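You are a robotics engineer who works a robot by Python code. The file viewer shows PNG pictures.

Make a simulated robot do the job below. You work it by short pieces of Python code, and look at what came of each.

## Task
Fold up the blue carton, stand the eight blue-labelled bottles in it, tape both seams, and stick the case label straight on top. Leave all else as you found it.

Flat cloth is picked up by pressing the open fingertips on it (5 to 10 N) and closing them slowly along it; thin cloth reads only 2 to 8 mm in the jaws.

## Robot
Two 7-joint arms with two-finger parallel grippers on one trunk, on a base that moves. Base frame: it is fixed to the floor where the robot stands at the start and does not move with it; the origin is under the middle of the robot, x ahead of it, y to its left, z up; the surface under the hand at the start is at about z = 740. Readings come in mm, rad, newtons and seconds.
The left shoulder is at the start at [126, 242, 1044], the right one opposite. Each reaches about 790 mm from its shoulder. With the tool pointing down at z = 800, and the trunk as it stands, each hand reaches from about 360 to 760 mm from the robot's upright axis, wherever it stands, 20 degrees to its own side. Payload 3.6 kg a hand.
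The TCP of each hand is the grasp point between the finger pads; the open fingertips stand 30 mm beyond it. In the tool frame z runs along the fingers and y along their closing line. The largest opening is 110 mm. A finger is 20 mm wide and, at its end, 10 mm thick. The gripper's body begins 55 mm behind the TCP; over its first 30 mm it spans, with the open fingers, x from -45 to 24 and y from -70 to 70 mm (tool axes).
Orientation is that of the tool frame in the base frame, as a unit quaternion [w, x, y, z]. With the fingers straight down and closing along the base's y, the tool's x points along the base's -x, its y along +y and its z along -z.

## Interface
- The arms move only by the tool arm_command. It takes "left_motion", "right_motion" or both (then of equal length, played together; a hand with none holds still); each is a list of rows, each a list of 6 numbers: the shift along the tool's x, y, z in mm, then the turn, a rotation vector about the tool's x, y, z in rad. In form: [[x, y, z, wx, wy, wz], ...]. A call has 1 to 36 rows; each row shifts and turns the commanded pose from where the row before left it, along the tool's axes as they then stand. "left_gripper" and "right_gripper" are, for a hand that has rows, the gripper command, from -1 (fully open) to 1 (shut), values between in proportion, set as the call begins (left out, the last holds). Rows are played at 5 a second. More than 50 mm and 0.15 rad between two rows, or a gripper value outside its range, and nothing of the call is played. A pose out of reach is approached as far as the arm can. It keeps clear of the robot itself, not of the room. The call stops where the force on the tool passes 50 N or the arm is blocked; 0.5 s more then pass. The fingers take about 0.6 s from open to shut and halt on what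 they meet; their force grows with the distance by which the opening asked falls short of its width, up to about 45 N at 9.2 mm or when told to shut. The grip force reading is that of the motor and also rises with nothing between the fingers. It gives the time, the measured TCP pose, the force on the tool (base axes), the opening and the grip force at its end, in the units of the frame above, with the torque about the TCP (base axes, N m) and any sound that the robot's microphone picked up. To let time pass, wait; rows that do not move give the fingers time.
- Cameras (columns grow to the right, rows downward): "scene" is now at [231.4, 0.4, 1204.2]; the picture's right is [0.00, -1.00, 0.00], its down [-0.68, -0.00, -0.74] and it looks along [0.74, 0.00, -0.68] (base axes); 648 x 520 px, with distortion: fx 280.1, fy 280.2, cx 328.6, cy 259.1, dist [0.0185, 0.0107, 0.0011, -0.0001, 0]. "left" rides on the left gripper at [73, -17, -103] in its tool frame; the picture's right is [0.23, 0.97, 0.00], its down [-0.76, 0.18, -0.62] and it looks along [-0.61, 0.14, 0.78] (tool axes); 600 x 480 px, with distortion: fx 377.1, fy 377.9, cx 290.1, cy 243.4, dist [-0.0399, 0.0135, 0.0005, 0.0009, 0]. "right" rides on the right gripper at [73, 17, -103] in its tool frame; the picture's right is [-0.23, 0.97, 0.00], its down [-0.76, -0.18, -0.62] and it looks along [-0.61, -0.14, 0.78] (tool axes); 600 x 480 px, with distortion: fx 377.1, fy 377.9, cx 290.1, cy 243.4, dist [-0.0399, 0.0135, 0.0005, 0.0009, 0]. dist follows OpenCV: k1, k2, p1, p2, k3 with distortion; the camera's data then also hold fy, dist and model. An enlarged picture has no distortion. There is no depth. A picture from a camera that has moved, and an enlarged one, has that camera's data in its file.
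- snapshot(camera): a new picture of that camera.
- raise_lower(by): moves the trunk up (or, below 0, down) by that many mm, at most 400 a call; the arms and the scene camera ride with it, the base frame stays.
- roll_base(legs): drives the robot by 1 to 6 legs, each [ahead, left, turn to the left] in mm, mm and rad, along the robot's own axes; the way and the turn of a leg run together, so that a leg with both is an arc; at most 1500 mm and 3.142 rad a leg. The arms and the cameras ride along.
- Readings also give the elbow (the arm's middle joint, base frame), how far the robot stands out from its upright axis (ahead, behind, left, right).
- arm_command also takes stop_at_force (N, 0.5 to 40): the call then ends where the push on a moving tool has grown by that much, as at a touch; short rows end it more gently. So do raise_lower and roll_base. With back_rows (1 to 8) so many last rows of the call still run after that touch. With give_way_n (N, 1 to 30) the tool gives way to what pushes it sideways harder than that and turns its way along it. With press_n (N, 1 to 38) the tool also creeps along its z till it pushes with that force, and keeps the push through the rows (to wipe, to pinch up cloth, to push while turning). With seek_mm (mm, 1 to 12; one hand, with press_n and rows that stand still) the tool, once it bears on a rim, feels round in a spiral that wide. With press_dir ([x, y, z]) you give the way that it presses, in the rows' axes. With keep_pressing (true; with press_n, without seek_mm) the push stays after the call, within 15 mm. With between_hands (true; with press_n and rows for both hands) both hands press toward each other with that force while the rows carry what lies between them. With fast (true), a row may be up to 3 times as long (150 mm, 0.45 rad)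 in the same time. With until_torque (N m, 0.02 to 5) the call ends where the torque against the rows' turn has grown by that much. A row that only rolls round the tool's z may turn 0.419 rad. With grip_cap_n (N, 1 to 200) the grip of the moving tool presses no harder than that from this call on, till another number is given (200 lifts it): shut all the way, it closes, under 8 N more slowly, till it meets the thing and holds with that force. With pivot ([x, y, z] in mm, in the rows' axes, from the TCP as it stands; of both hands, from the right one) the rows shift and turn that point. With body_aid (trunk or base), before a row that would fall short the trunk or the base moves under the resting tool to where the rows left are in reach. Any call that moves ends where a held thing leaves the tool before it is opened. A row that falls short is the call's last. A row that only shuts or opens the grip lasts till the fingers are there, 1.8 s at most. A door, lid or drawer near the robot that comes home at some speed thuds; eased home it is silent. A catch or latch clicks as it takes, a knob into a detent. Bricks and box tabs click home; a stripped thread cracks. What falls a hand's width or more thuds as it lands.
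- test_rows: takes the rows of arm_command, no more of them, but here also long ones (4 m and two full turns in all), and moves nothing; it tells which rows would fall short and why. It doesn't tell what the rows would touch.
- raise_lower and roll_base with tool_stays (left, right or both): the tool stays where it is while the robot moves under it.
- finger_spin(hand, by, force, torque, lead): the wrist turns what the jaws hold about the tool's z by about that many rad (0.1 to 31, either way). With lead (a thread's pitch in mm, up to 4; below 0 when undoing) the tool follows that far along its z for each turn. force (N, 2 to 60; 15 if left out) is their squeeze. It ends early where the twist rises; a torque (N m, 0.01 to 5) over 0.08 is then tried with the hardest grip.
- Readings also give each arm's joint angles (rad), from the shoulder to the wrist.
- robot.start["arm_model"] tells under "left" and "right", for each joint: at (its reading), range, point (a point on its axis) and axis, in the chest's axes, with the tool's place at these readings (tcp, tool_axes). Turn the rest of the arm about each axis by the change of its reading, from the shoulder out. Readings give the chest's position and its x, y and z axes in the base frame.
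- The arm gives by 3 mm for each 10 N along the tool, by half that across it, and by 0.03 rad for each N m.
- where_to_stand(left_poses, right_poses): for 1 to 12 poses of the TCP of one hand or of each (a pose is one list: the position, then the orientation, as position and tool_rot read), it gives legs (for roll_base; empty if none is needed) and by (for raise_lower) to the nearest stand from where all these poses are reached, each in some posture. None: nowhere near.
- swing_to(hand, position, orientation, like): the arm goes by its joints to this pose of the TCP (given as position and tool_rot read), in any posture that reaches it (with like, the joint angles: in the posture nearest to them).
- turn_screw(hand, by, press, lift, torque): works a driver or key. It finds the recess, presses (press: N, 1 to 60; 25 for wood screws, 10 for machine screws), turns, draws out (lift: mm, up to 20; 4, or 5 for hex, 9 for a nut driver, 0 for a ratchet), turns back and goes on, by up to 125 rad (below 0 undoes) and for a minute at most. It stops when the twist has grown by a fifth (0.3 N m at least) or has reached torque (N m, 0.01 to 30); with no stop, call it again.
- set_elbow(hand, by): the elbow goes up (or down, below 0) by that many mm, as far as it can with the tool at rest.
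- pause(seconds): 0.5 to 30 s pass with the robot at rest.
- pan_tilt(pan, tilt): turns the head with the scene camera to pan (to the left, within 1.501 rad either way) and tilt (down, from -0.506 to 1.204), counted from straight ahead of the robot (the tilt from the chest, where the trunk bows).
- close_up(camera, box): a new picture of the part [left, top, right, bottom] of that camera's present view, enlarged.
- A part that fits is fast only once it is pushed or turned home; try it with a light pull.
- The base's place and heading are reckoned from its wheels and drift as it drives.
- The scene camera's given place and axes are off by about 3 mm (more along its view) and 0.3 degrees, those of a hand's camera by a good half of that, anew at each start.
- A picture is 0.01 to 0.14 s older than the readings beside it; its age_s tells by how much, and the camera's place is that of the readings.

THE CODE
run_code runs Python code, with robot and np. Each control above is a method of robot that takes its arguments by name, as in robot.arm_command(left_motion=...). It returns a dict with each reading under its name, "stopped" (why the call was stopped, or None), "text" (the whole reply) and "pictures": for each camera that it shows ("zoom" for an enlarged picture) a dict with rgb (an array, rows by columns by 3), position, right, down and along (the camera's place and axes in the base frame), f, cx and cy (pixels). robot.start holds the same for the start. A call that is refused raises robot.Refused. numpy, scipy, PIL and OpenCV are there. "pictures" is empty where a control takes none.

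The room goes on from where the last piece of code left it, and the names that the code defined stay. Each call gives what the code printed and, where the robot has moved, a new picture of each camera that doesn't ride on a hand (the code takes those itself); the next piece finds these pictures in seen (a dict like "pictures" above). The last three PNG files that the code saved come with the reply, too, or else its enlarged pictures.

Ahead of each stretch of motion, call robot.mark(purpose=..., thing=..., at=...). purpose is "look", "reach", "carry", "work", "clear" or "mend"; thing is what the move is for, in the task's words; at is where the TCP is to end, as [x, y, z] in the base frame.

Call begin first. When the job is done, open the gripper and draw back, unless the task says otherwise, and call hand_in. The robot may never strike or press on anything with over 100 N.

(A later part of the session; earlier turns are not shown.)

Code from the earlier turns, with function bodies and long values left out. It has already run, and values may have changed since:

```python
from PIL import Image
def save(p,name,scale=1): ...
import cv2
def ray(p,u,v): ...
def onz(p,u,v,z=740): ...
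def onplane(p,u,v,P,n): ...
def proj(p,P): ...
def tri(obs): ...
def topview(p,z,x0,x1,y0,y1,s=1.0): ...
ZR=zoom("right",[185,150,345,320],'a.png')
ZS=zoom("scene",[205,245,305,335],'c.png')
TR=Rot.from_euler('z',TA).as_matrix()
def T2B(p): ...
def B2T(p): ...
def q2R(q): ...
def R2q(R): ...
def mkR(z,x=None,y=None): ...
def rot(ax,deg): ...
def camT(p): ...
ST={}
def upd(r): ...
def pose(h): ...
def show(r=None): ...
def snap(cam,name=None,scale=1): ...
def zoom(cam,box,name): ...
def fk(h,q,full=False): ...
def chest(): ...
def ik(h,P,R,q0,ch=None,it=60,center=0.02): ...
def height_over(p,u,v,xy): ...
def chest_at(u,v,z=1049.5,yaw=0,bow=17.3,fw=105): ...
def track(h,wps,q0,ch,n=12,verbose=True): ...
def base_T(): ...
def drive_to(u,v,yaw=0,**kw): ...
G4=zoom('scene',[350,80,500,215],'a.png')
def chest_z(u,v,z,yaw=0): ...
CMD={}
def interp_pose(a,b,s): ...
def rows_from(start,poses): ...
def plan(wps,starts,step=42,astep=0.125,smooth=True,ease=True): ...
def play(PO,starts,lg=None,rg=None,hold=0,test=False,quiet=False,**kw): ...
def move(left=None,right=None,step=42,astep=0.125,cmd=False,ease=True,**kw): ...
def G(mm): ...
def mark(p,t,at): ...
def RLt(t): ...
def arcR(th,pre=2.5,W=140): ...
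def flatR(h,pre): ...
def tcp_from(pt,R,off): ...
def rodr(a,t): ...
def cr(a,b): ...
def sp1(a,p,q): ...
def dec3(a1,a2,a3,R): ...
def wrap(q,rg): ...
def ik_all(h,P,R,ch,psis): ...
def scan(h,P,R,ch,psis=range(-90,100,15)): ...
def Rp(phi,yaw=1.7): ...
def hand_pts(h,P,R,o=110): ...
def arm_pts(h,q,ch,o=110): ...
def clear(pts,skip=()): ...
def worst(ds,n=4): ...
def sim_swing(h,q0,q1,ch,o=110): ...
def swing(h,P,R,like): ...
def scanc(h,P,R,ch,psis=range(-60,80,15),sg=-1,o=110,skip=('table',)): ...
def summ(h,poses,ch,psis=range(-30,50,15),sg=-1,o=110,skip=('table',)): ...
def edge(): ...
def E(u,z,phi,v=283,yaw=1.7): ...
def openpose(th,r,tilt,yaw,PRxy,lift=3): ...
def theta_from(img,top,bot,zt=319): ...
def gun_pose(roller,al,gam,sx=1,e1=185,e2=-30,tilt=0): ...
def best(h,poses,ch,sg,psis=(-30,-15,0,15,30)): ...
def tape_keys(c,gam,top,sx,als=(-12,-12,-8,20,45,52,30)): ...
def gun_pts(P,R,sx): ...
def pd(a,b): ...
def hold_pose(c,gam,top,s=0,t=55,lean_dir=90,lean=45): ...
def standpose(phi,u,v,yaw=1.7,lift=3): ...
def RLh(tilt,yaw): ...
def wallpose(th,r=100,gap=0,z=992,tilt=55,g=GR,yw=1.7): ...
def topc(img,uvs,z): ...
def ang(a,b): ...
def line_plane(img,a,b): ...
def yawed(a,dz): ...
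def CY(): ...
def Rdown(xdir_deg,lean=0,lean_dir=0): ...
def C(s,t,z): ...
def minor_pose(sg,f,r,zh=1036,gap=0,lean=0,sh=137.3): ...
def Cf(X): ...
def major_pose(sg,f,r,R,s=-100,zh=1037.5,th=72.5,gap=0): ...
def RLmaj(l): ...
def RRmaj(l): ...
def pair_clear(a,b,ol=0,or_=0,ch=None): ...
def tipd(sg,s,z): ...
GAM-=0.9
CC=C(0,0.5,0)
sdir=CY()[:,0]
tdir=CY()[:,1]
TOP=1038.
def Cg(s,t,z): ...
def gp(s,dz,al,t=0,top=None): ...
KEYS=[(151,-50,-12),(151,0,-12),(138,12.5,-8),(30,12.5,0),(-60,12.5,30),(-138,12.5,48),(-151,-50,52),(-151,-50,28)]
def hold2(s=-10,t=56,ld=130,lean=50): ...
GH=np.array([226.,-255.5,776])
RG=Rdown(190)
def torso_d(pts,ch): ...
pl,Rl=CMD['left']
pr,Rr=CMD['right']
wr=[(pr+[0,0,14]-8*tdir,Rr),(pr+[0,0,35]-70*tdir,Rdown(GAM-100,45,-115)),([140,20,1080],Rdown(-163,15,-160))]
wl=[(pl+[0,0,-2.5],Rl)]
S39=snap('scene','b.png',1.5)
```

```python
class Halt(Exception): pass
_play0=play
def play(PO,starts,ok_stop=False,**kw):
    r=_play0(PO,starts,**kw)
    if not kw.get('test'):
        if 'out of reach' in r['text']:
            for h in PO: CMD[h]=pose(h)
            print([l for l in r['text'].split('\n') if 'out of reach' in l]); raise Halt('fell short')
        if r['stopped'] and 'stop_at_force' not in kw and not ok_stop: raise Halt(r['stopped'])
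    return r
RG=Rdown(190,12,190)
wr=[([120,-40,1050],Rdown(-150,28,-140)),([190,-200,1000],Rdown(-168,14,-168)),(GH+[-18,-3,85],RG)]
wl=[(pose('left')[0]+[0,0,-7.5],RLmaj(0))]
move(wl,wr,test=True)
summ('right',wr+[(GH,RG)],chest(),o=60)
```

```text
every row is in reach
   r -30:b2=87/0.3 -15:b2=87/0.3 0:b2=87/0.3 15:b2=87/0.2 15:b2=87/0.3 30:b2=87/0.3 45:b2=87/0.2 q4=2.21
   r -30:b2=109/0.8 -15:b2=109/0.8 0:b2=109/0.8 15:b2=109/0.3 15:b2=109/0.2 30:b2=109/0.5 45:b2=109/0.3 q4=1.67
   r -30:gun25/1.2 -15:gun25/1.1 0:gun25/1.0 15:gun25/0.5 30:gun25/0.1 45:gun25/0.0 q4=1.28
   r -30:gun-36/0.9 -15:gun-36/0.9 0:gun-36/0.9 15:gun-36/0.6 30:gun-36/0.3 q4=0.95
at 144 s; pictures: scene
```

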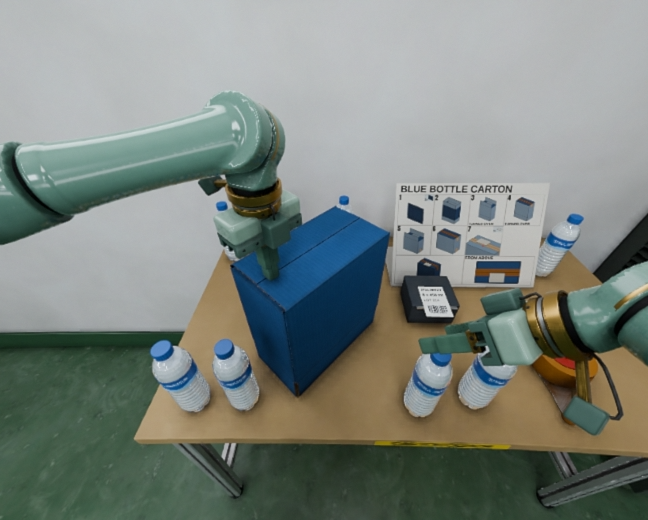

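```python
mark("reach","tape gun",GH)
move(wl,wr,astep=0.14,hold=1)
R40=snap('right','a.png');G40=zoom('scene',[480,280,640,440],'b.png')
ZRt=camT(ZR);ZSt=camT(ZS)
for nm,obs in {'roller top':[(ZRt,248,139),(G4,347,418),(ZSt,428,363)],'blade tooth end':[(ZRt,208,195),(G4,381,389),(ZSt,443,293)],'blade inner':[(ZRt,243,199),(G4,360,382),(ZSt,405,304)],'hub':[(ZRt,279,392),(G4,363,240),(ZSt,275,131)]}.items(): print(nm,tri(obs))
print('roller bottom',onz(ZRt,260,66,742),onz(G4,319,468,742),onz(ZSt,446,458,742))
```

```text
t 147.7 stopped: None
left p [ 147.8  319.1 1068.7] z [0.0, -0.01, -1.0] x [0.68, 0.73, -0.0] F [-1.8  3.3 18. ] M [0.1, 0.08, -0.03] open 0.0 gf 35.1
   q [1.76, 0.46, -1.46, 1.69, 2.35, -2.09, -0.39] elbow [  22.5  577.3 1221. ]
right p [ 209.6 -256.9  860.7] z [0.21, 0.04, -0.98] x [-0.96, -0.17, -0.21] F [-0.2  0.2  0.5] M [-0.02, -0.02, 0.01] open 59.2 gf 0.1
   q [1.11, 1.08, -1.18, 1.26, 1.74, -1.35, 0.36] elbow [-107.4 -283.9 1113.9]
  >> left joints allow a turn about the tool's z of: [3.142, -4.189]
  >> right joints allow a turn about the tool's z of: [2.618, -3.316]
roller top (array([  49.3, -260.4,  791.7]), [0.8, 1.8, 1.9])
blade tooth end (array([  67.9, -286.1,  787.2]), [0.7, 1.6, 1.9])
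blade inner (array([  70.4, -272.6,  793.1]), [0.6, 1.3, 1.7])
hub (array([ 164.6, -301.9,  793. ]), [0.7, 1.4, 2.2])
roller bottom [  46.7 -259.2  742. ] [  50.9 -259.8  742. ] [  49.  -260.9  742. ]
at 148 s; pictures: scene, a.png, b.png
```

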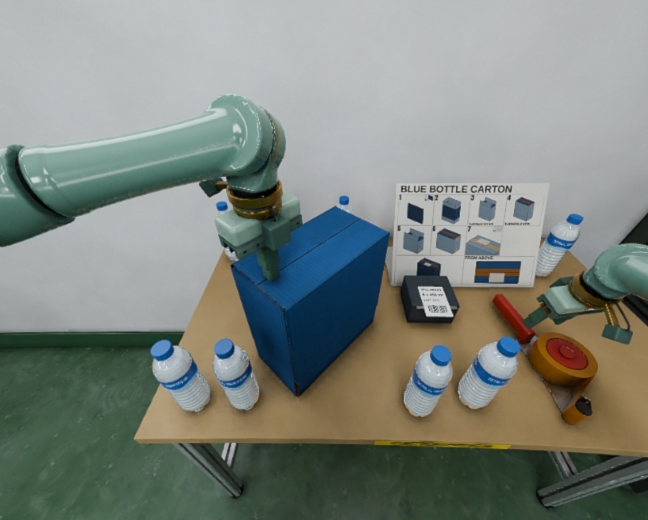

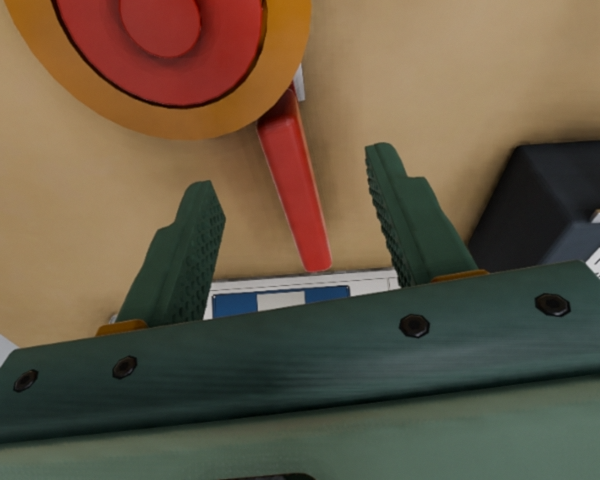

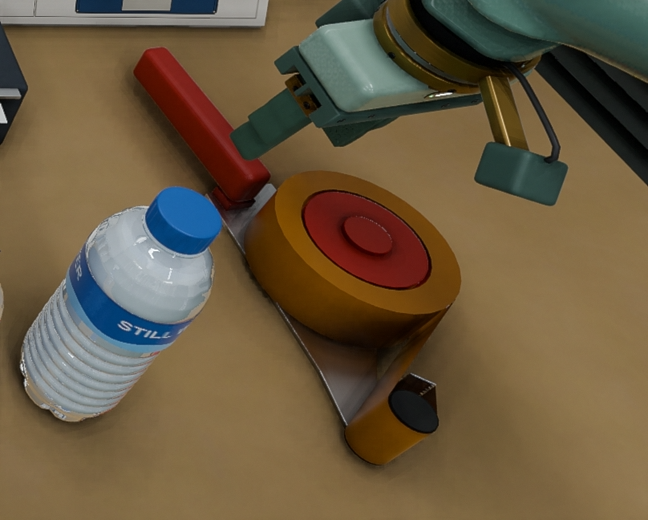

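```python
ZG=zoom('right',[230,70,380,290],'a.png')
print('hub',tri([(R40,160,12),(G40,367,233)]))
print('handle far top L',tri([(R40,331,268),(G40,146,51)]),'R',tri([(R40,305,271),(G40,165,48)]))
print('handle near top L',tri([(R40,297,118),(G40,250,187)]),'R',tri([(R40,259,126),(G40,269,174)]))
for z in(778,782): print(z,[onz(R40,*uv,z) for uv in[(297,118),(259,126),(331,268),(305,271)]])
print('roller',onz(G40,414,411,792),onz(G40,372,443,742),'hub',onz(G40,367,233,794),onz(R40,160,12,794),'blade',onz(G40,436,384,791),onz(G40,410,373,791))
im=topview(G40,792,20,420,-420,-170,2.0);Image.fromarray(im).save('b.png')
im=topview(R40,780,120,420,-400,-170,2.0);Image.fromarray(im).save('c.png')
```

```text
hub (array([ 164.8, -295.5,  799.7]), [4.0, 4.0])
handle far top L (array([ 346.9, -228.9,  780.8]), [0.9, 0.9]) R (array([ 353. , -248.4,  777.9]), [1.2, 1.2])
handle near top L (array([ 218.1, -250.2,  779.6]), [0.5, 0.5]) R (array([ 225.8, -269.3,  778.8]), [3.0, 3.0])
778 [array([ 219.7, -250.1,  778. ]), array([ 222.7, -269.4,  778. ]), array([ 349.3, -228.3,  778. ]), array([ 350.9, -248.1,  778. ])]
782 [array([ 217.2, -250.3,  782. ]), array([ 220.2, -269.1,  782. ]), array([ 343.7, -229. ,  782. ]), array([ 345.2, -248.3,  782. ])]
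roller [  56.1 -258.   792. ] [  56.7 -261.1  742. ] hub [ 172.3 -299.6  794. ] [ 162.8 -298.5  794. ] blade [  72.5 -282.3  791. ] [  78.9 -270.8  791. ]
at 148 s; pictures: a.png, b.png, c.png
```

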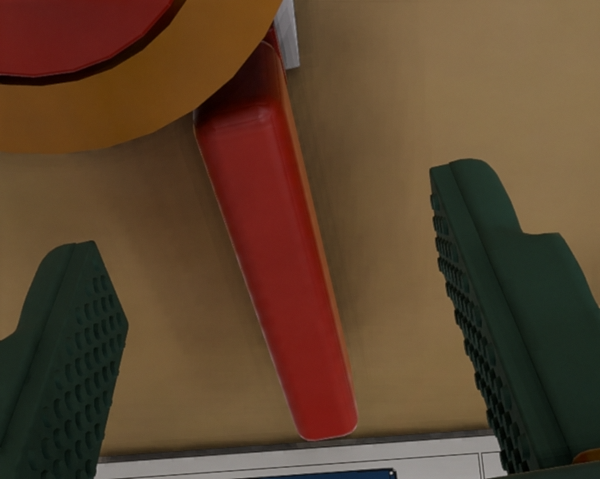

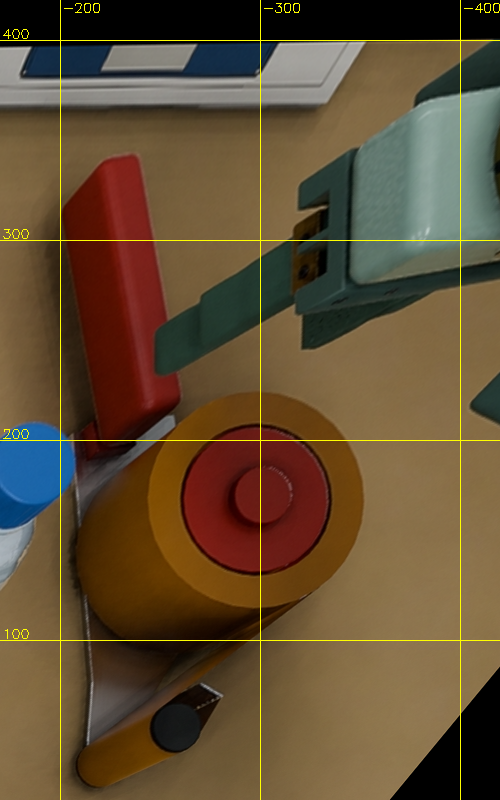

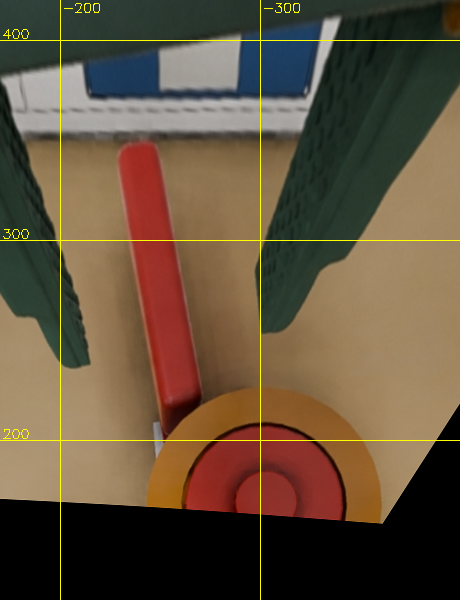

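```python
GH=np.array([238.4,-256.6,775]);RG=Rdown(189.4,12,189.4)
mark("reach","tape gun",GH)
move(right=[(GH-45*RG[:,2],RG),(GH,RG)],rg=G(50),step=25,quiet=True)
print(pose('right')[0])
move(right=[(GH+(GH-pose('right')[0]),RG)],cmd=True,quiet=True) if np.linalg.norm(pose('right')[0]-GH)>2.5 else None
move(right=[CMD['right']],cmd=True,rg=1,hold=3)
GPICK=pose('right');R41=snap('right','a.png')
mark("carry","tape gun",GH+[0,0,60])
move(right=[(CMD['right'][0]+[0,0,50],RG)],cmd=True,step=18,hold=3)
R42=snap('right','b.png');G42=zoom('scene',[480,280,640,440],'c.png')
```

```text
[ 236.9 -259.4  774.7]
t 151.1 stopped: None
left p [ 147.9  318.9 1068.7] z [0.0, 0.0, -1.0] x [0.69, 0.73, 0.0] F [-3.   3.2 18.3] M [0.05, 0.15, 0.05] open 0.0 gf 34.9
   q [1.77, 0.46, -1.47, 1.68, 2.35, -2.09, -0.39] elbow [  24.5  577.4 1221.6]
right p [ 238.7 -254.1  773.4] z [0.2, 0.03, -0.98] x [-0.97, -0.16, -0.21] F [ 0.  -0.4  0.2] M [0.11, 0.22, 0.02] open 21.8 gf 45.0
   q [1.05, 0.82, -1.15, 0.82, 1.67, -1.19, 0.13] elbow [ -64.1 -226.  1065.5]
  >> left_mean force: [-3.23, 2.32, 18.49]
  >> right_mean force: [-0.06, -0.21, 0.08]
  >> right joints allow a turn about the tool's z of: [2.793, -3.142]
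t 152.6 stopped: None
left p [ 148.   318.9 1068.7] z [0.0, 0.0, -1.0] x [0.69, 0.73, 0.0] F [-3.3  4.  19.1] M [0.12, 0.11, -0.01] open 0.0 gf 34.8
   q [1.77, 0.46, -1.47, 1.68, 2.35, -2.09, -0.39] elbow [  24.5  577.4 1221.6]
right p [ 239.3 -254.7  824.2] z [0.21, 0.03, -0.98] x [-0.96, -0.16, -0.21] F [ 0.1 -0.2 -3.8] M [0.13, -0.25, 0.05] open 21.8 gf 45.0
   q [1.09, 0.92, -1.14, 1.02, 1.69, -1.3, 0.26] elbow [ -78.5 -252.  1091.6]
  >> left_mean force: [-3.61, 2.82, 18.52]
  >> right_mean force: [0.25, -0.06, -3.89]
  >> right joints allow a turn about the tool's z of: [2.793, -3.142]
at 153 s; pictures: scene, a.png, b.png, c.png
```

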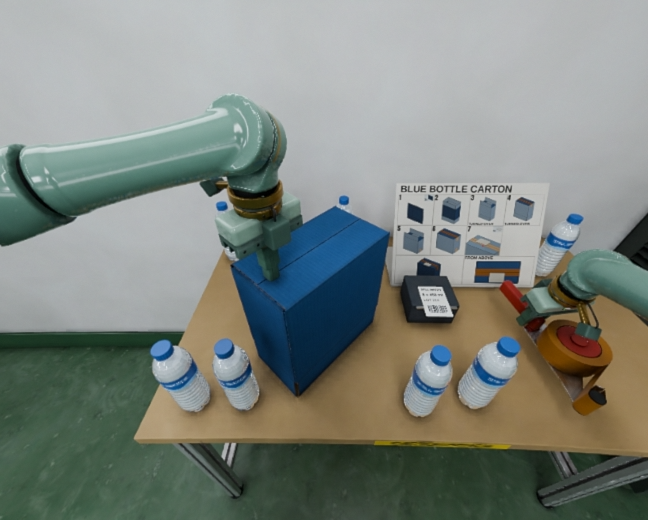

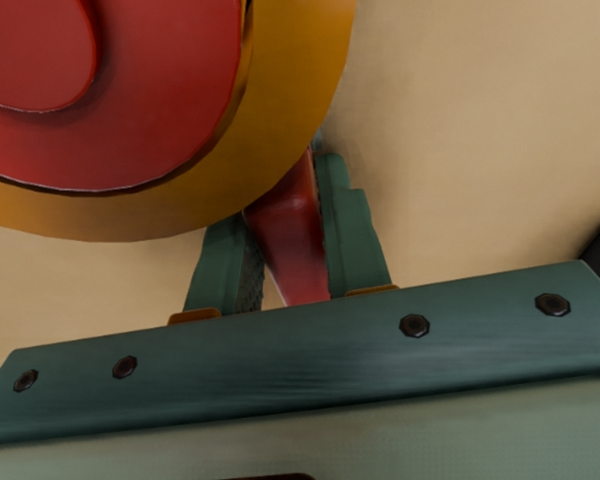

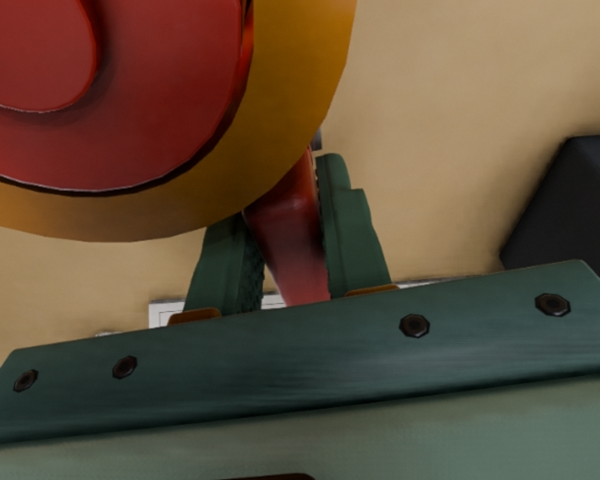

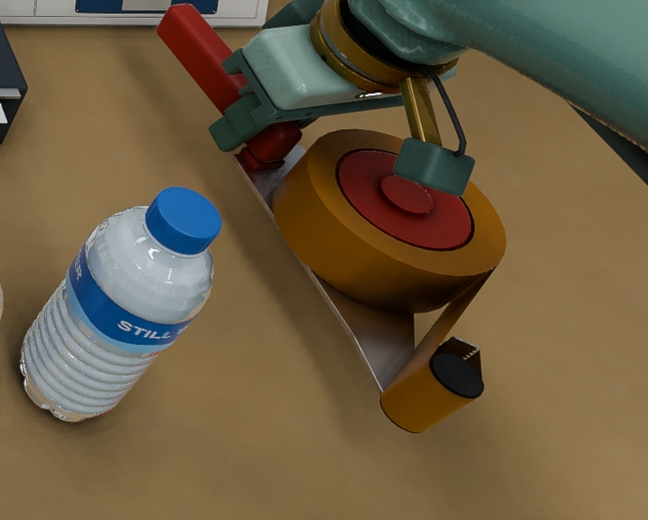

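```python
Rgun0=rot([0,0,1],9.4);Pp,Rpk=GPICK
Rtg=Rpk.T@Rgun0;ptg=Rtg@np.array([-188,30,-6.4]);print(ptg,Rtg.round(2).tolist())
def gun_tcp(X,al,gam=None):
    Y=CY() if gam is None else rot([0,0,1],gam);a=np.radians(al)
    Rg=Y@np.array([[-np.sin(a),-np.cos(a),0],[0,0,-1],[np.cos(a),-np.sin(a),0]])
    R=Rg@Rtg.T;return (np.array(X)-R@ptg,R)
def gun_now():
    P,R=pose('right');Rg=R@Rtg;X=P+R@ptg;h=CY().T@Rg[:,0];return Cf(X),np.degrees(np.arctan2(-h[0],h[2])),(CY().T@Rg[:,2]).round(3).tolist()
def gp(s,dz,al,t=0): return gun_tcp(C(s,t,TOP+dz),al)
GP=[(0,0,n,12.5) for n in(-14,0,14)]+[(14,-28,n,3) for n in(-22,0,22)]+[(107+40*np.cos(a),-60+40*np.sin(a),n,14) for a in np.linspace(0,6.28,12) for n in(-13,14)]+[(e,-30,-2,18) for e in(180,210,240,270,290)]+[(e,-2-e*0.1,-25,3) for e in(20,60,100,140,170)]
GP=np.array(GP,float)
def gun_pts(P,R): return np.c_[(GP[:,:3]@Rtg.T+ptg)@R.T+P,GP[:,3]]
def carton_d(pts,top=None,L=138.5,W=75):
    X=(pts[:,:3]-CC)@CY();e=np.maximum(np.array([-L,-W,740])-X,X-np.array([L,W,top or TOP]));return (np.linalg.norm(np.maximum(e,0),axis=1)+np.minimum(e.max(1),0)-pts[:,3]).min()
def simgun(wps,q0=None,ch=None,left_q=None,skip=('gun','gunh'),step=42):
    ch=ch or chest();q=np.array(q0 if q0 is not None else ST['right_joint angles']);P0,R0_=fk('right',q);st=(ch[1]@P0+ch[0],ch[1]@R0_)
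    PO=plan({'right':wps},{'right':st},step,0.125)['right'];lp=arm_pts('left',left_q if left_q is not None else ST['left_joint angles'],ch,0);ds=[];we=0
    for P,R in PO:
        q,e,er,el=ik('right',P,R,q,ch,it=14);we=max(we,e+er*300)
        g=gun_pts(P,R);a=arm_pts('right',q,ch,22);d=clear(np.vstack([g,a]),skip);d['carton_g']=carton_d(g);d['carton_a']=carton_d(a);d['left']=pd(np.vstack([g,a]),lp);d['torso']=min(torso_d(g,ch),torso_d(a[:-11],ch));ds.append(d)
    print('rows',len(PO),'ikerr',round(we),'q',q.round(2).tolist(),worst(ds,6));return q
# carton pose now
Z43=zoom('scene',[220,195,400,339],'a.png')
```

```text
[185.4  29.3 -32.4] [[-0.98, 0.0, -0.21], [0.0, 1.0, -0.0], [0.21, -0.0, -0.98]]
at 153 s; pictures: a.png
```

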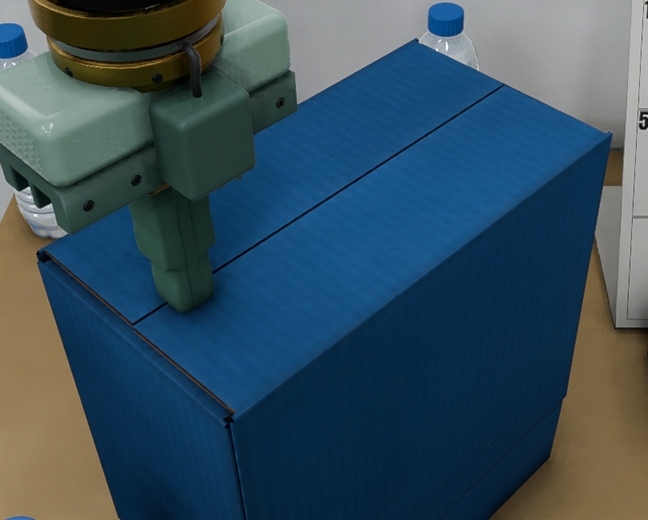

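```python
a=onz(Z43,134,324,1038.5);b=onz(Z43,505,85,1038.5);print(Cf(a),Cf(b),np.linalg.norm(a-b),ang(a,b))
print([Cf(onz(Z43,*uv,1037)) for uv in[(38,255),(416,39),(611,135),(231,420)]])
L43=snap('left','b.png')
print([Cf(onz(L43,*uv,1038.5)) for uv in[(221,165),(598,236)]])
print('bottom',Cf(onz(Z43,550,458,740)),Cf(onz(S39,446/1.5,595/1.5,740)))
```

```text
[-127.5   -1.9 1038.5] [ 136.5    2.2 1038.5] 264.03430830358514 -42.269183014782755
[array([-132.3,   70.3, 1037. ]), array([ 140.4,   77.1, 1037. ]), array([ 140. ,  -70.2, 1037. ]), array([-130.8,  -73.3, 1037. ])]
[array([-130.8,   -4. , 1038.5]), array([  38.4,   -0.3, 1038.5])]
bottom [139.4 -67.1 740. ] [-129.3  -67.6  740. ]
at 153 s; pictures: b.png
```

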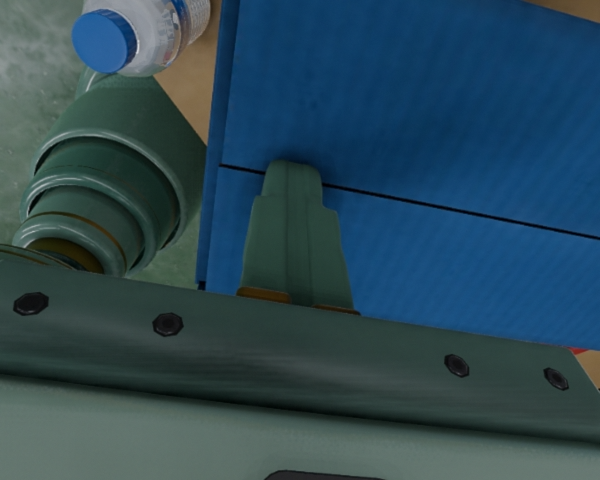

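```python
CC=C(3,-1,0);GAM+=1.0
Pe,Re=gp(175,-50,-20);P,R=pose('right')
def Ri(s): return interp_pose((P,R),(Pe,Re),s)[1]
wr=[([245,-250,930],Ri(0.1)),([280,-190,1050],Ri(0.4)),([350,-40,1150],Ri(0.8)),(Pe,Re)]
print(Pe);q=simgun(wr);move(right=wr,test=True)
qq=simgun([gp(151,-50,-20),gp(151,0,-16),gp(138,12.5,-10),gp(30,12.5,-3)],q0=q)
```

```text
[ 420.5   66.3 1154.4]
rows 16 ikerr 0 q [1.08, 0.2, -0.19, 1.0, 1.93, -0.8, -0.68] [('carton_g', 24), ('b2', 57), ('carton_a', 58), ('table', 67), ('card', 91), ('b1', 94)]
every row is in reach
rows 7 ikerr 0 q [0.94, 0.22, -0.46, 1.81, 0.99, -0.69, 0.17] [('carton_g', -3), ('carton_a', 38), ('left', 56), ('b2', 57), ('b1', 85), ('card', 121)]
at 153 s; pictures: scene
```

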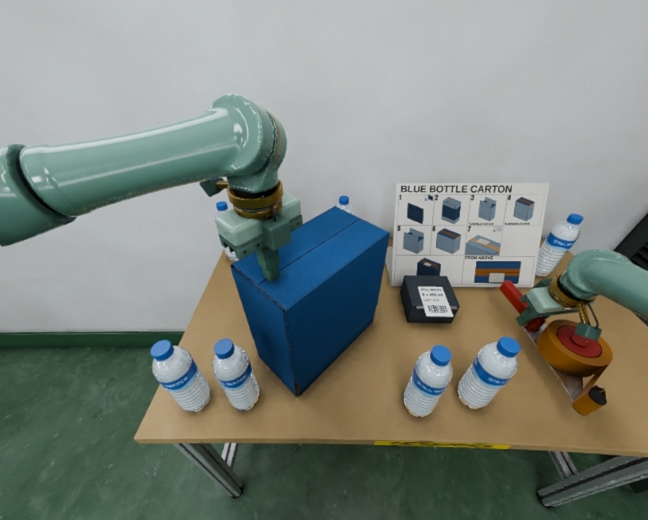

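```python
mark("carry","tape gun",Pe)
move(right=wr,astep=0.125,hold=3);print(gun_now())
Z44=zoom('scene',[320,130,480,290],'a.png');snap('right','b.png');
```

```text
t 156.5 stopped: None
left p [ 148.2  319.  1068.7] z [0.0, 0.0, -1.0] x [0.69, 0.73, 0.0] F [-3.6  1.2 20. ] M [0.1, 0.12, -0.03] open 0.0 gf 34.6
   q [1.77, 0.46, -1.47, 1.68, 2.36, -2.1, -0.39] elbow [  25.3  574.9 1216.6]
right p [ 423.3   64.2 1153.2] z [0.71, 0.68, 0.18] x [-0.12, 0.37, -0.92] F [ 0.7 -0.4 -3.5] M [0.0, -0.04, -0.01] open 21.8 gf 44.9
   q [1.13, 0.31, -0.42, 1.0, 2.14, -0.66, -0.74] elbow [   6.8 -100.8 1057. ]
  >> left_mean force: [-3.96, 2.54, 19.52]
  >> right_mean force: [0.2, 0.02, -4.16]
  >> right joints allow a turn about the tool's z of: [4.189, -2.269]
(array([177.6,  -1.8, 987.2]), np.float64(-20.32521184182694), [-0.002, -1.0, 0.014])
at 157 s; pictures: scene, a.png, b.png
```

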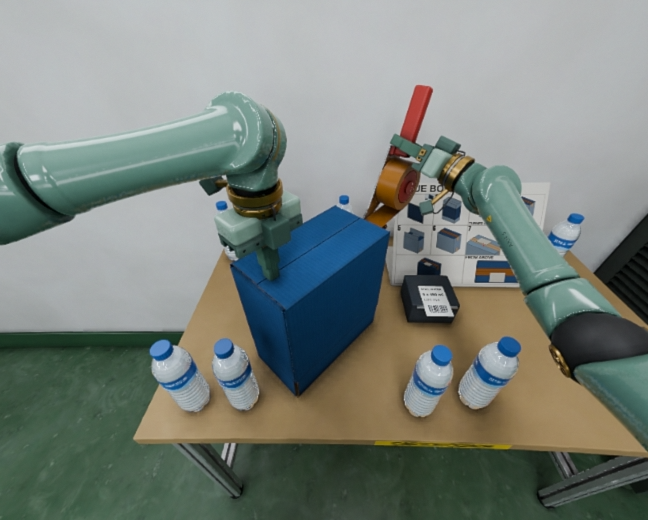

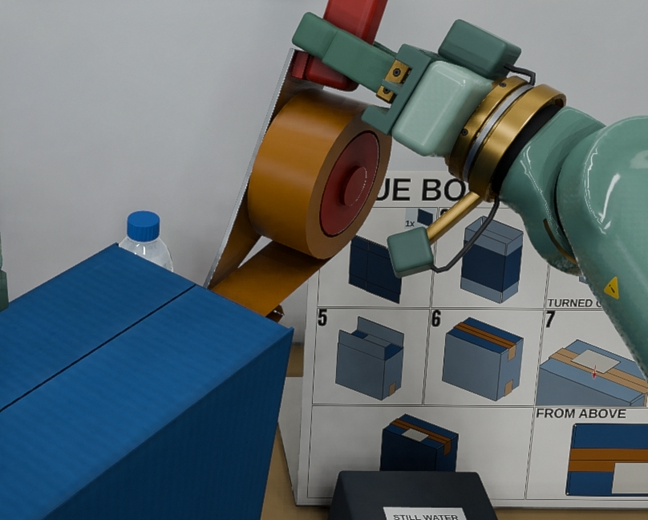

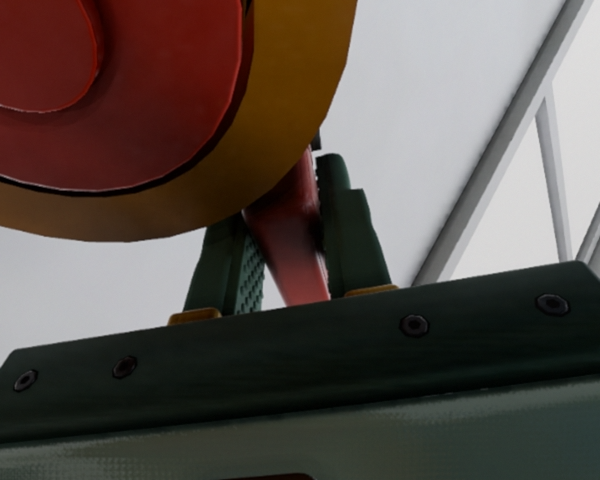

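```python
def overlay_gun(img,name,top=None):
    P,R=pose('right');im=np.ascontiguousarray(img['rgb'].astype(np.uint8)).copy()
    def W(L): return (np.array(L,float)@Rtg.T+ptg)@R.T+P
    th=np.linspace(0,2*np.pi,40)
    curves=[[(107.2+53*np.cos(a),-59.6+53*np.sin(a),25) for a in th],[(12.5*np.cos(a),12.5*np.sin(a),25) for a in th],[(12.5*np.cos(a),12.5*np.sin(a),-25) for a in th],[(13.5,-28,-25),(13.5,-28,25)],[(169,-19,13),(299,-19,13),(299,-41,13),(169,-41,13),(169,-19,13)]]
    for c in curves: cv2.polylines(im,[np.round(proj(img,W(c))*8).astype(np.int32)],False,(0,255,0),1,cv2.LINE_AA,3)
    T=top or TOP
    for c in([(-138,-75),(138,-75),(138,75),(-138,75),(-138,-75)],[(-138,0),(138,0)]):
        cv2.polylines(im,[np.round(proj(img,[C(s,t,T) for s,t in c])*8).astype(np.int32)],False,(255,255,0),1,cv2.LINE_AA,3)
    Image.fromarray(im).save(name)
overlay_gun(Z44,'a.png')
```

```text
at 157 s; pictures: a.png
```

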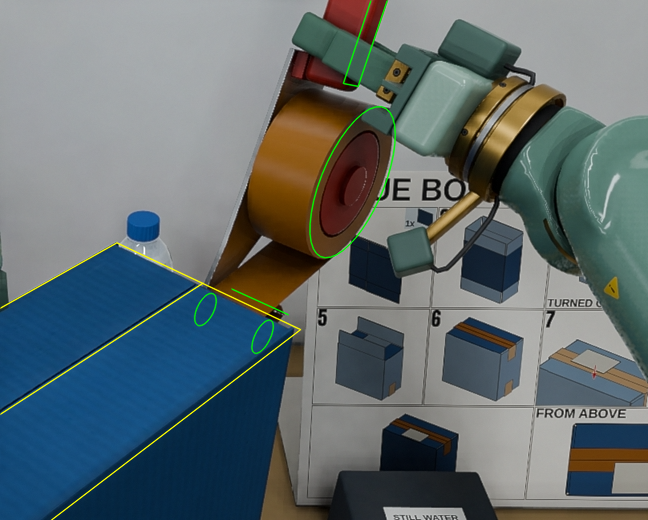

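```python
def Fc(h='right',w=3.9):
    f=np.array(ST.get(h+'_mean force',ST[h+'_force'])) if (h+'_mean force') in ST['text'] else np.array(ST[h+'_force'])
    return (CY().T@TR.T@f+[0,0,w if h=='right' else 0]).round(1)
mark("work","tape both seams",gp(148,-50,-20)[0])
move(right=[gp(160,-50,-20)],step=9,quiet=True)
move(right=[gp(138,-50,-20)],step=2.5,cmd=True,ease=False,stop_at_force=4)
print(gun_now(),Fc(),Fc('left'))
```

```text
t 159.5 stopped: stopped in row 6 (right hand): the force on the tool changed by as much as was asked; the commanded pose now lies on the row's line, as far along as the tool got
left p [ 147.7  319.6 1069.9] z [-0.0, 0.0, -1.0] x [0.69, 0.73, 0.0] F [-0.6  1.8  5.7] M [0.06, 0.02, -0.01] open 0.0 gf 34.9
   q [1.78, 0.45, -1.47, 1.68, 2.36, -2.1, -0.39] elbow [  19.1  578.4 1222.9]
right p [ 402.8   82.2 1152.7] z [0.71, 0.68, 0.2] x [-0.1, 0.37, -0.92] F [ 0.8 -0.7 -3.9] M [-0.18, -0.14, -0.05] open 21.8 gf 44.9
   q [1.06, 0.34, -0.47, 1.14, 2.09, -0.56, -0.73] elbow [  -3.6 -106.  1043.3]
  >> right joints allow a turn about the tool's z of: [4.189, -2.443]
  >> heard: rip
  >> stopped in row 6 (right hand): the force on the tool changed by as much as was asked; the commanded pose now lies on the row's line, as far along as the tool got
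(array([154.2,   0.9, 984.7]), np.float64(-18.983784979445097), [0.002, -1.0, -0.007]) [1.1 0.  0. ] [-1.7  0.9  5.7]
at 159 s; pictures: scene
```

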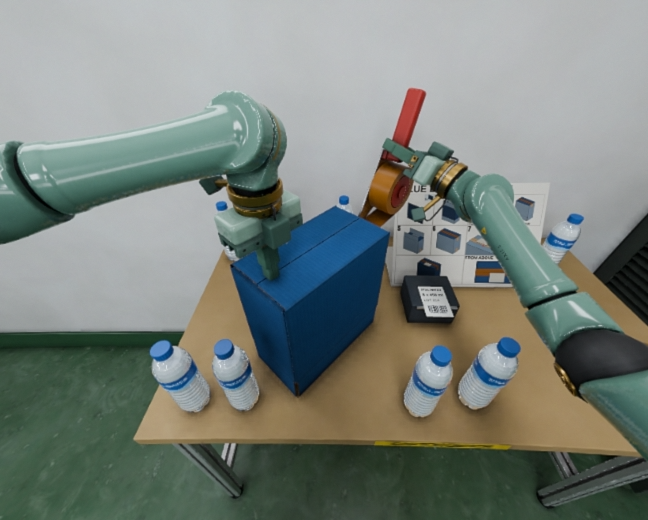

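```python
pl,Rl=pose('left')
wr=[gp(149,-53,-19),gp(149,-52,-19),gp(149,-25,-17),gp(149,-2,-15)]
wl=[(pl+[0,0,-4.5],Rl)]
move(wl,wr,step=7,ease=False,hold=3)
print(gun_now(),Fc(),Fc('left'))
Z45=zoom('scene',[320,130,480,290],'a.png')
```

```text
t 162.1 stopped: None
left p [ 146.7  318.7 1067.3] z [-0.0, 0.0, -1.0] x [0.69, 0.73, 0.0] F [-1.6  2.6 11.7] M [0.03, 0.02, 0.03] open 0.0 gf 34.9
   q [1.77, 0.46, -1.47, 1.69, 2.35, -2.09, -0.39] elbow [  20.4  579.5 1222.1]
right p [ 392.1   92.2 1207.2] z [0.7, 0.69, 0.2] x [-0.04, 0.32, -0.95] F [ 4.2 -3.5 -3.2] M [-0.54, -0.61, -0.12] open 21.8 gf 45.1
   q [1.16, 0.41, -0.58, 1.25, 1.95, -0.47, -0.54] elbow [   4.9 -128.8 1067.9]
  >> left_mean force: [-1.93, 2.64, 11.98]
  >> right_mean force: [4.11, -2.83, -3.58]
  >> left joints allow a turn about the tool's z of: [3.142, -4.189]
  >> right joints allow a turn about the tool's z of: [4.189, -2.618]
  >> heard: rip
(array([ 152.6,    1.2, 1032.9]), np.float64(-14.629722117720304), [-0.004, -1.0, -0.005]) [ 5.  -0.1  0.3] [-3.1  1.1 12. ]
at 162 s; pictures: scene, a.png
```

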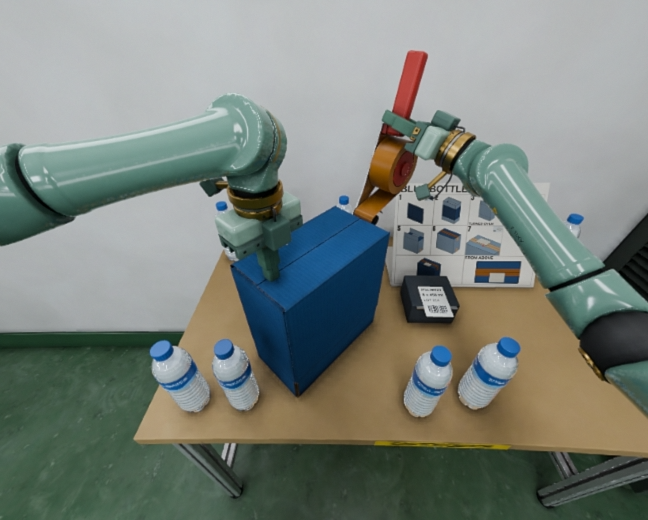

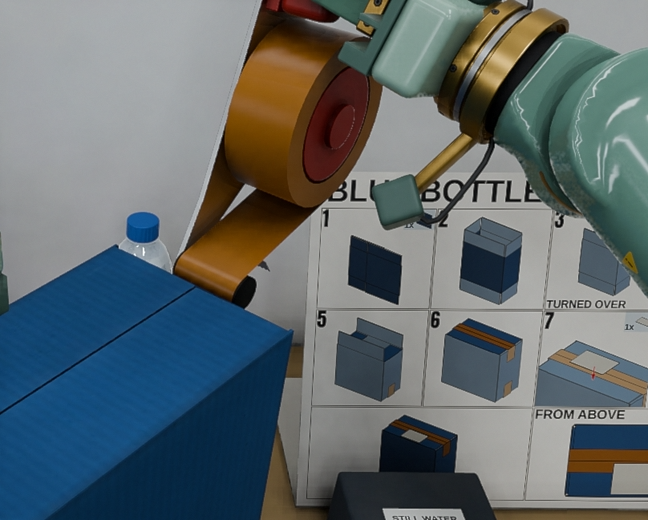

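```python
Z46=zoom('scene',[345,190,405,240],'b.png');overlay_gun(Z46,'a.png')
```

```text
at 162 s; pictures: b.png, a.png
```

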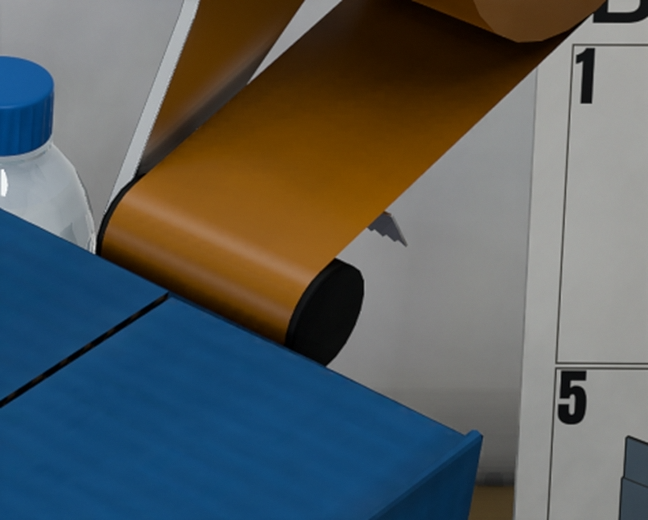

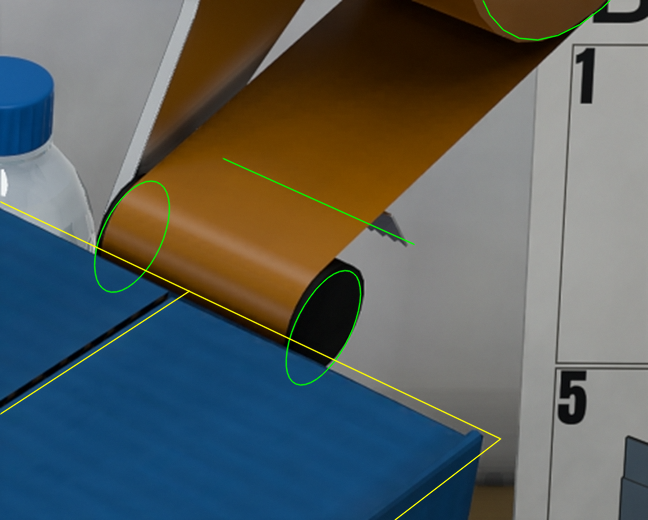

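```python
CMD['right']=(CMD['right'][0]+[0,0,-3.1]+1.2*CY()[:,1],CMD['right'][1])
def gz(s,z,al,t=1.3): return gun_tcp(C(s,t,z),al)
wr=[gz(148,1038.5,-14),gz(145.5,1044.5,-13),gz(140.5,1049,-12),gz(133,1050.7,-11),gz(120,1050.7,-9),gz(100,1050.7,-7)]
mark("work","tape both seams",wr[-1][0])
move(right=wr,cmd=True,step=6,ease=False,hold=3)
print(gun_now(),Fc(),Fc('left'))
Z46=zoom('scene',[310,170,410,250],'a.png')
```

```text
t 166.2 stopped: None
left p [ 146.7  318.7 1067.3] z [0.0, -0.0, -1.0] x [0.69, 0.73, 0.0] F [ 1.   2.2 10.8] M [0.03, 0.02, 0.02] open 0.0 gf 34.5
   q [1.77, 0.46, -1.47, 1.69, 2.35, -2.09, -0.39] elbow [  20.4  579.5 1222.1]
right p [ 336.5  143.7 1239.9] z [0.68, 0.71, 0.2] x [0.03, 0.24, -0.97] F [-1.1 -0.1 -4.8] M [0.05, 0.03, 0.02] open 21.8 gf 44.8
   q [1.22, 0.52, -0.8, 1.56, 1.29, -0.3, 0.12] elbow [  -1.  -154.2 1084.4]
  >> left_mean force: [0.3, 1.13, 11.82]
  >> right_mean force: [-0.07, -0.15, -3.89]
  >> right joints allow a turn about the tool's z of: [3.142, -6.283]
  >> heard: rip
(array([  97.8,    0.3, 1057.8]), np.float64(-7.8943413085873235), [-0.0, -1.0, 0.004]) [ 0.  -0.2  0. ] [-0.4  1.1 11.8]
at 166 s; pictures: scene, a.png
```

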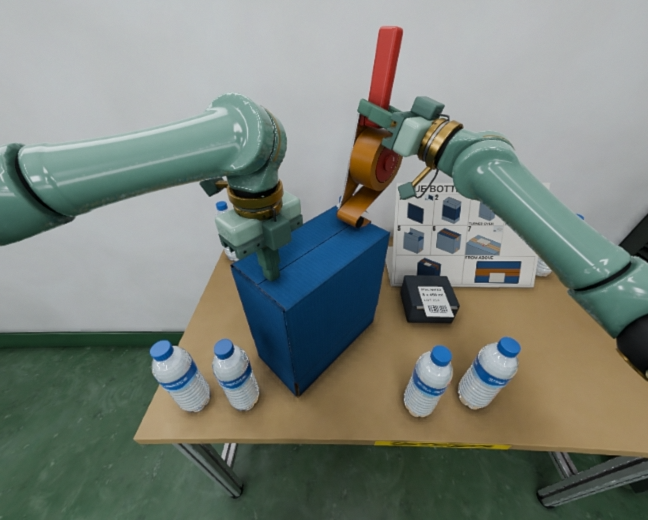

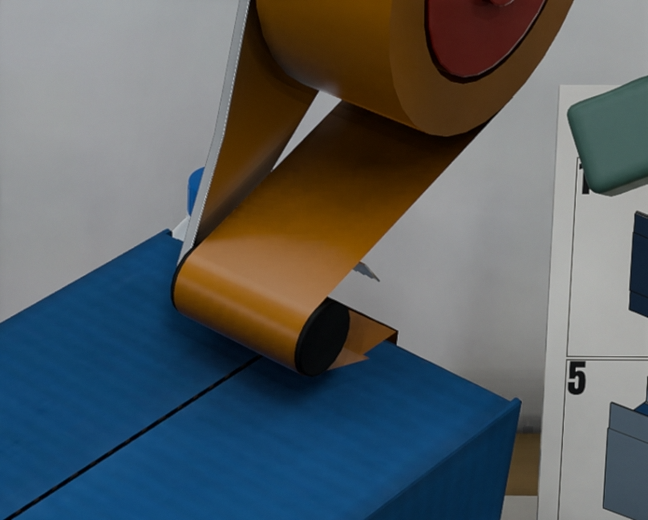

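```python
X,al,_=gun_now()
move(right=[gz(X[0]+1,1050.5,al)],step=2.5,ease=False,hold=3)
print(gun_now(),Fc(),Fc('left'))
Z46=zoom('scene',[330,195,390,243],'a.png');L46=snap('left','b.png')
```

```text
t 167.5 stopped: None
left p [ 146.7  318.6 1067.3] z [0.0, -0.0, -1.0] x [0.69, 0.73, 0.0] F [ 0.8  2.1 11.9] M [0.02, -0.01, -0.04] open 0.0 gf 35.2
   q [1.77, 0.46, -1.47, 1.69, 2.35, -2.09, -0.39] elbow [  20.4  579.5 1222.1]
right p [ 337.8  144.  1231.2] z [0.68, 0.7, 0.21] x [0.04, 0.25, -0.97] F [ 0.2  1.2 -4.3] M [0.03, 0.05, 0.01] open 21.8 gf 44.6
   q [1.22, 0.53, -0.82, 1.55, 1.31, -0.25, 0.07] elbow [  -2.4 -157.1 1083.9]
  >> left_mean force: [0.19, 1.25, 11.91]
  >> right_mean force: [0.02, -0.17, -3.8]
  >> right joints allow a turn about the tool's z of: [3.142, -6.283]
(array([  97.9,    3.5, 1049.3]), np.float64(-8.089896652215046), [0.001, -1.0, -0.008]) [ 0.1 -0.1  0.1] [-0.5  1.1 11.9]
at 168 s; pictures: scene, a.png, b.png
```

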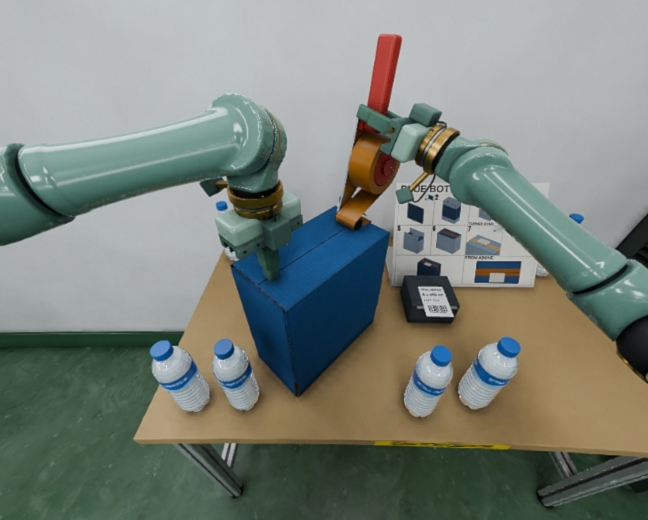

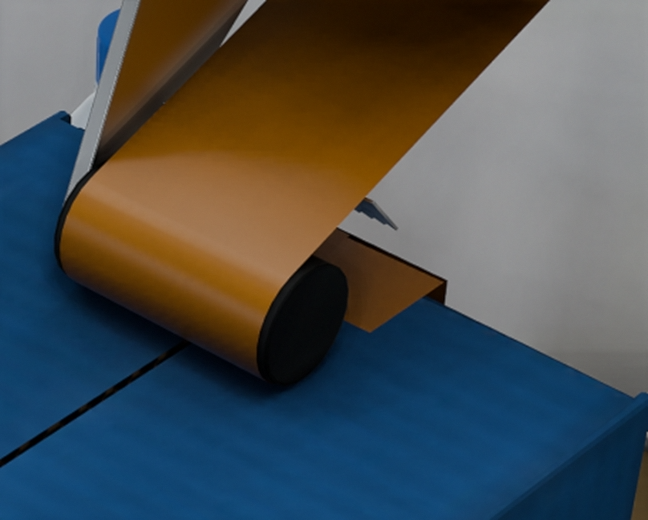

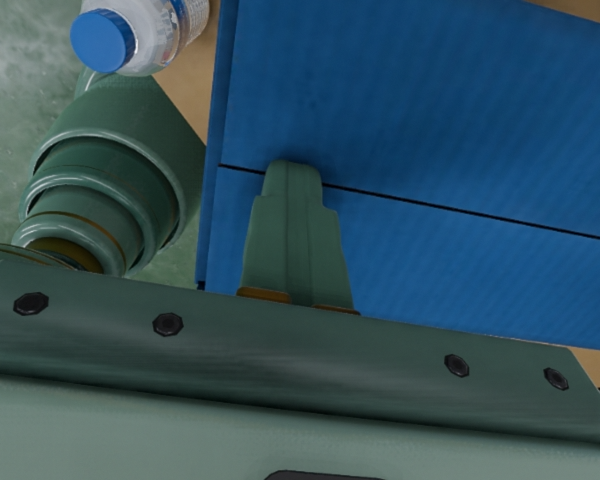

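```python
P,R=CMD['right']
move(right=[(P+[0,0,-4.5]-1.5*CY()[:,1],R)],cmd=True,step=2,ease=False,hold=3)
print(gun_now(),Fc(),Fc('left'))
Z47=zoom('scene',[335,200,385,240],'a.png')
```

```text
t 168.8 stopped: None
left p [ 146.5  318.4 1067.3] z [0.0, -0.0, -1.0] x [0.69, 0.73, 0.0] F [ 1.2  0.5 12.5] M [0.04, -0.01, -0.06] open 0.0 gf 35.4
   q [1.77, 0.46, -1.47, 1.69, 2.35, -2.09, -0.39] elbow [  21.4  578.4 1222.4]
right p [ 336.5  142.  1230.3] z [0.68, 0.7, 0.22] x [0.03, 0.26, -0.96] F [ 0.8 -0.4  3.3] M [0.22, 0.27, 0.0] open 21.8 gf 45.2
   q [1.2, 0.53, -0.82, 1.55, 1.31, -0.25, 0.08] elbow [  -2.2 -157.7 1082.7]
  >> left_mean force: [1.18, 0.68, 11.06]
  >> right_mean force: [0.82, -0.52, 3.73]
  >> right joints allow a turn about the tool's z of: [3.142, -6.283]
  >> heard: rip
(array([  96.5,    2.1, 1049.1]), np.float64(-8.655467560369868), [0.001, -1.0, -0.013]) [1.  0.  7.6] [ 0.6  1.2 11.1]
at 169 s; pictures: scene, a.png
```

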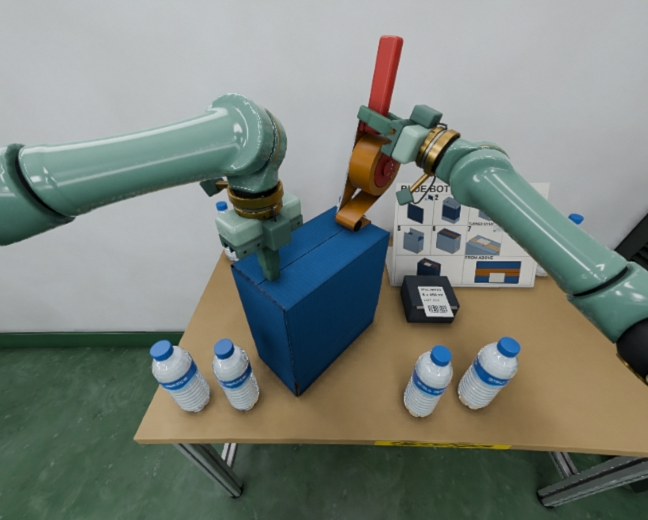

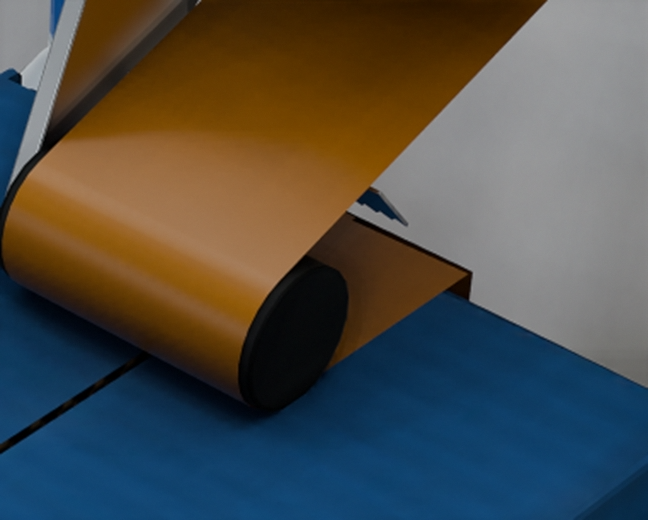

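```python
def resync(dz=0,ds=0):
    # label the present commanded pose from the measured gun pose and known deflection
    X,al,_=gun_now();CMD['right']=gz(X[0]+ds,X[2]+dz,al,X[1]);print('resync',X,al)
resync(dz=-4)
wr=[gz(60,1044.6,-6,1),gz(15,1044.6,-2,1)]
simgun(wr,step=10)
mark("work","tape both seams",wr[-1][0])
move(right=wr,cmd=True,step=9,hold=3)
print(gun_now(),Fc(),Fc('left'))
Z47=zoom('scene',[290,175,400,263],'a.png');L47=snap('left','b.png')
```

```text
resync [  96.5    2.1 1049.1] -8.655467560369868
rows 12 ikerr 0 q [1.0, 0.33, -0.64, 1.84, 0.78, -0.58, 0.42] [('carton_g', -6), ('left', 38), ('b2', 65), ('carton_a', 67), ('b1', 113), ('table', 221)]
t 172.1 stopped: None
left p [ 146.3  318.2 1067.3] z [0.0, -0.0, -1.0] x [0.69, 0.73, 0.0] F [ 1.5 -0.  10.4] M [0.0, -0.04, 0.01] open 0.0 gf 35.0
   q [1.77, 0.46, -1.47, 1.69, 2.35, -2.09, -0.39] elbow [  21.4  578.4 1222.4]
right p [ 258.7  211.  1235.9] z [0.66, 0.72, 0.21] x [0.12, 0.18, -0.98] F [ 0.7 -0.7  7.1] M [0.11, 0.26, 0.01] open 21.8 gf 44.8
   q [0.98, 0.31, -0.6, 1.86, 0.81, -0.61, 0.39] elbow [ -15.4  -95.5 1019.3]
  >> left_mean force: [1.28, 0.05, 10.93]
  >> right_mean force: [0.79, -1.36, 7.5]
  >> right joints allow a turn about the tool's z of: [2.618, -6.283]
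  >> heard: rip, rip
(array([  14.9,   -0. , 1048.9]), np.float64(-1.7028012304619438), [0.0, -1.0, -0.007]) [ 1.4 -0.7 11.4] [ 1.   0.8 10.9]
at 172 s; pictures: scene, a.png, b.png
```

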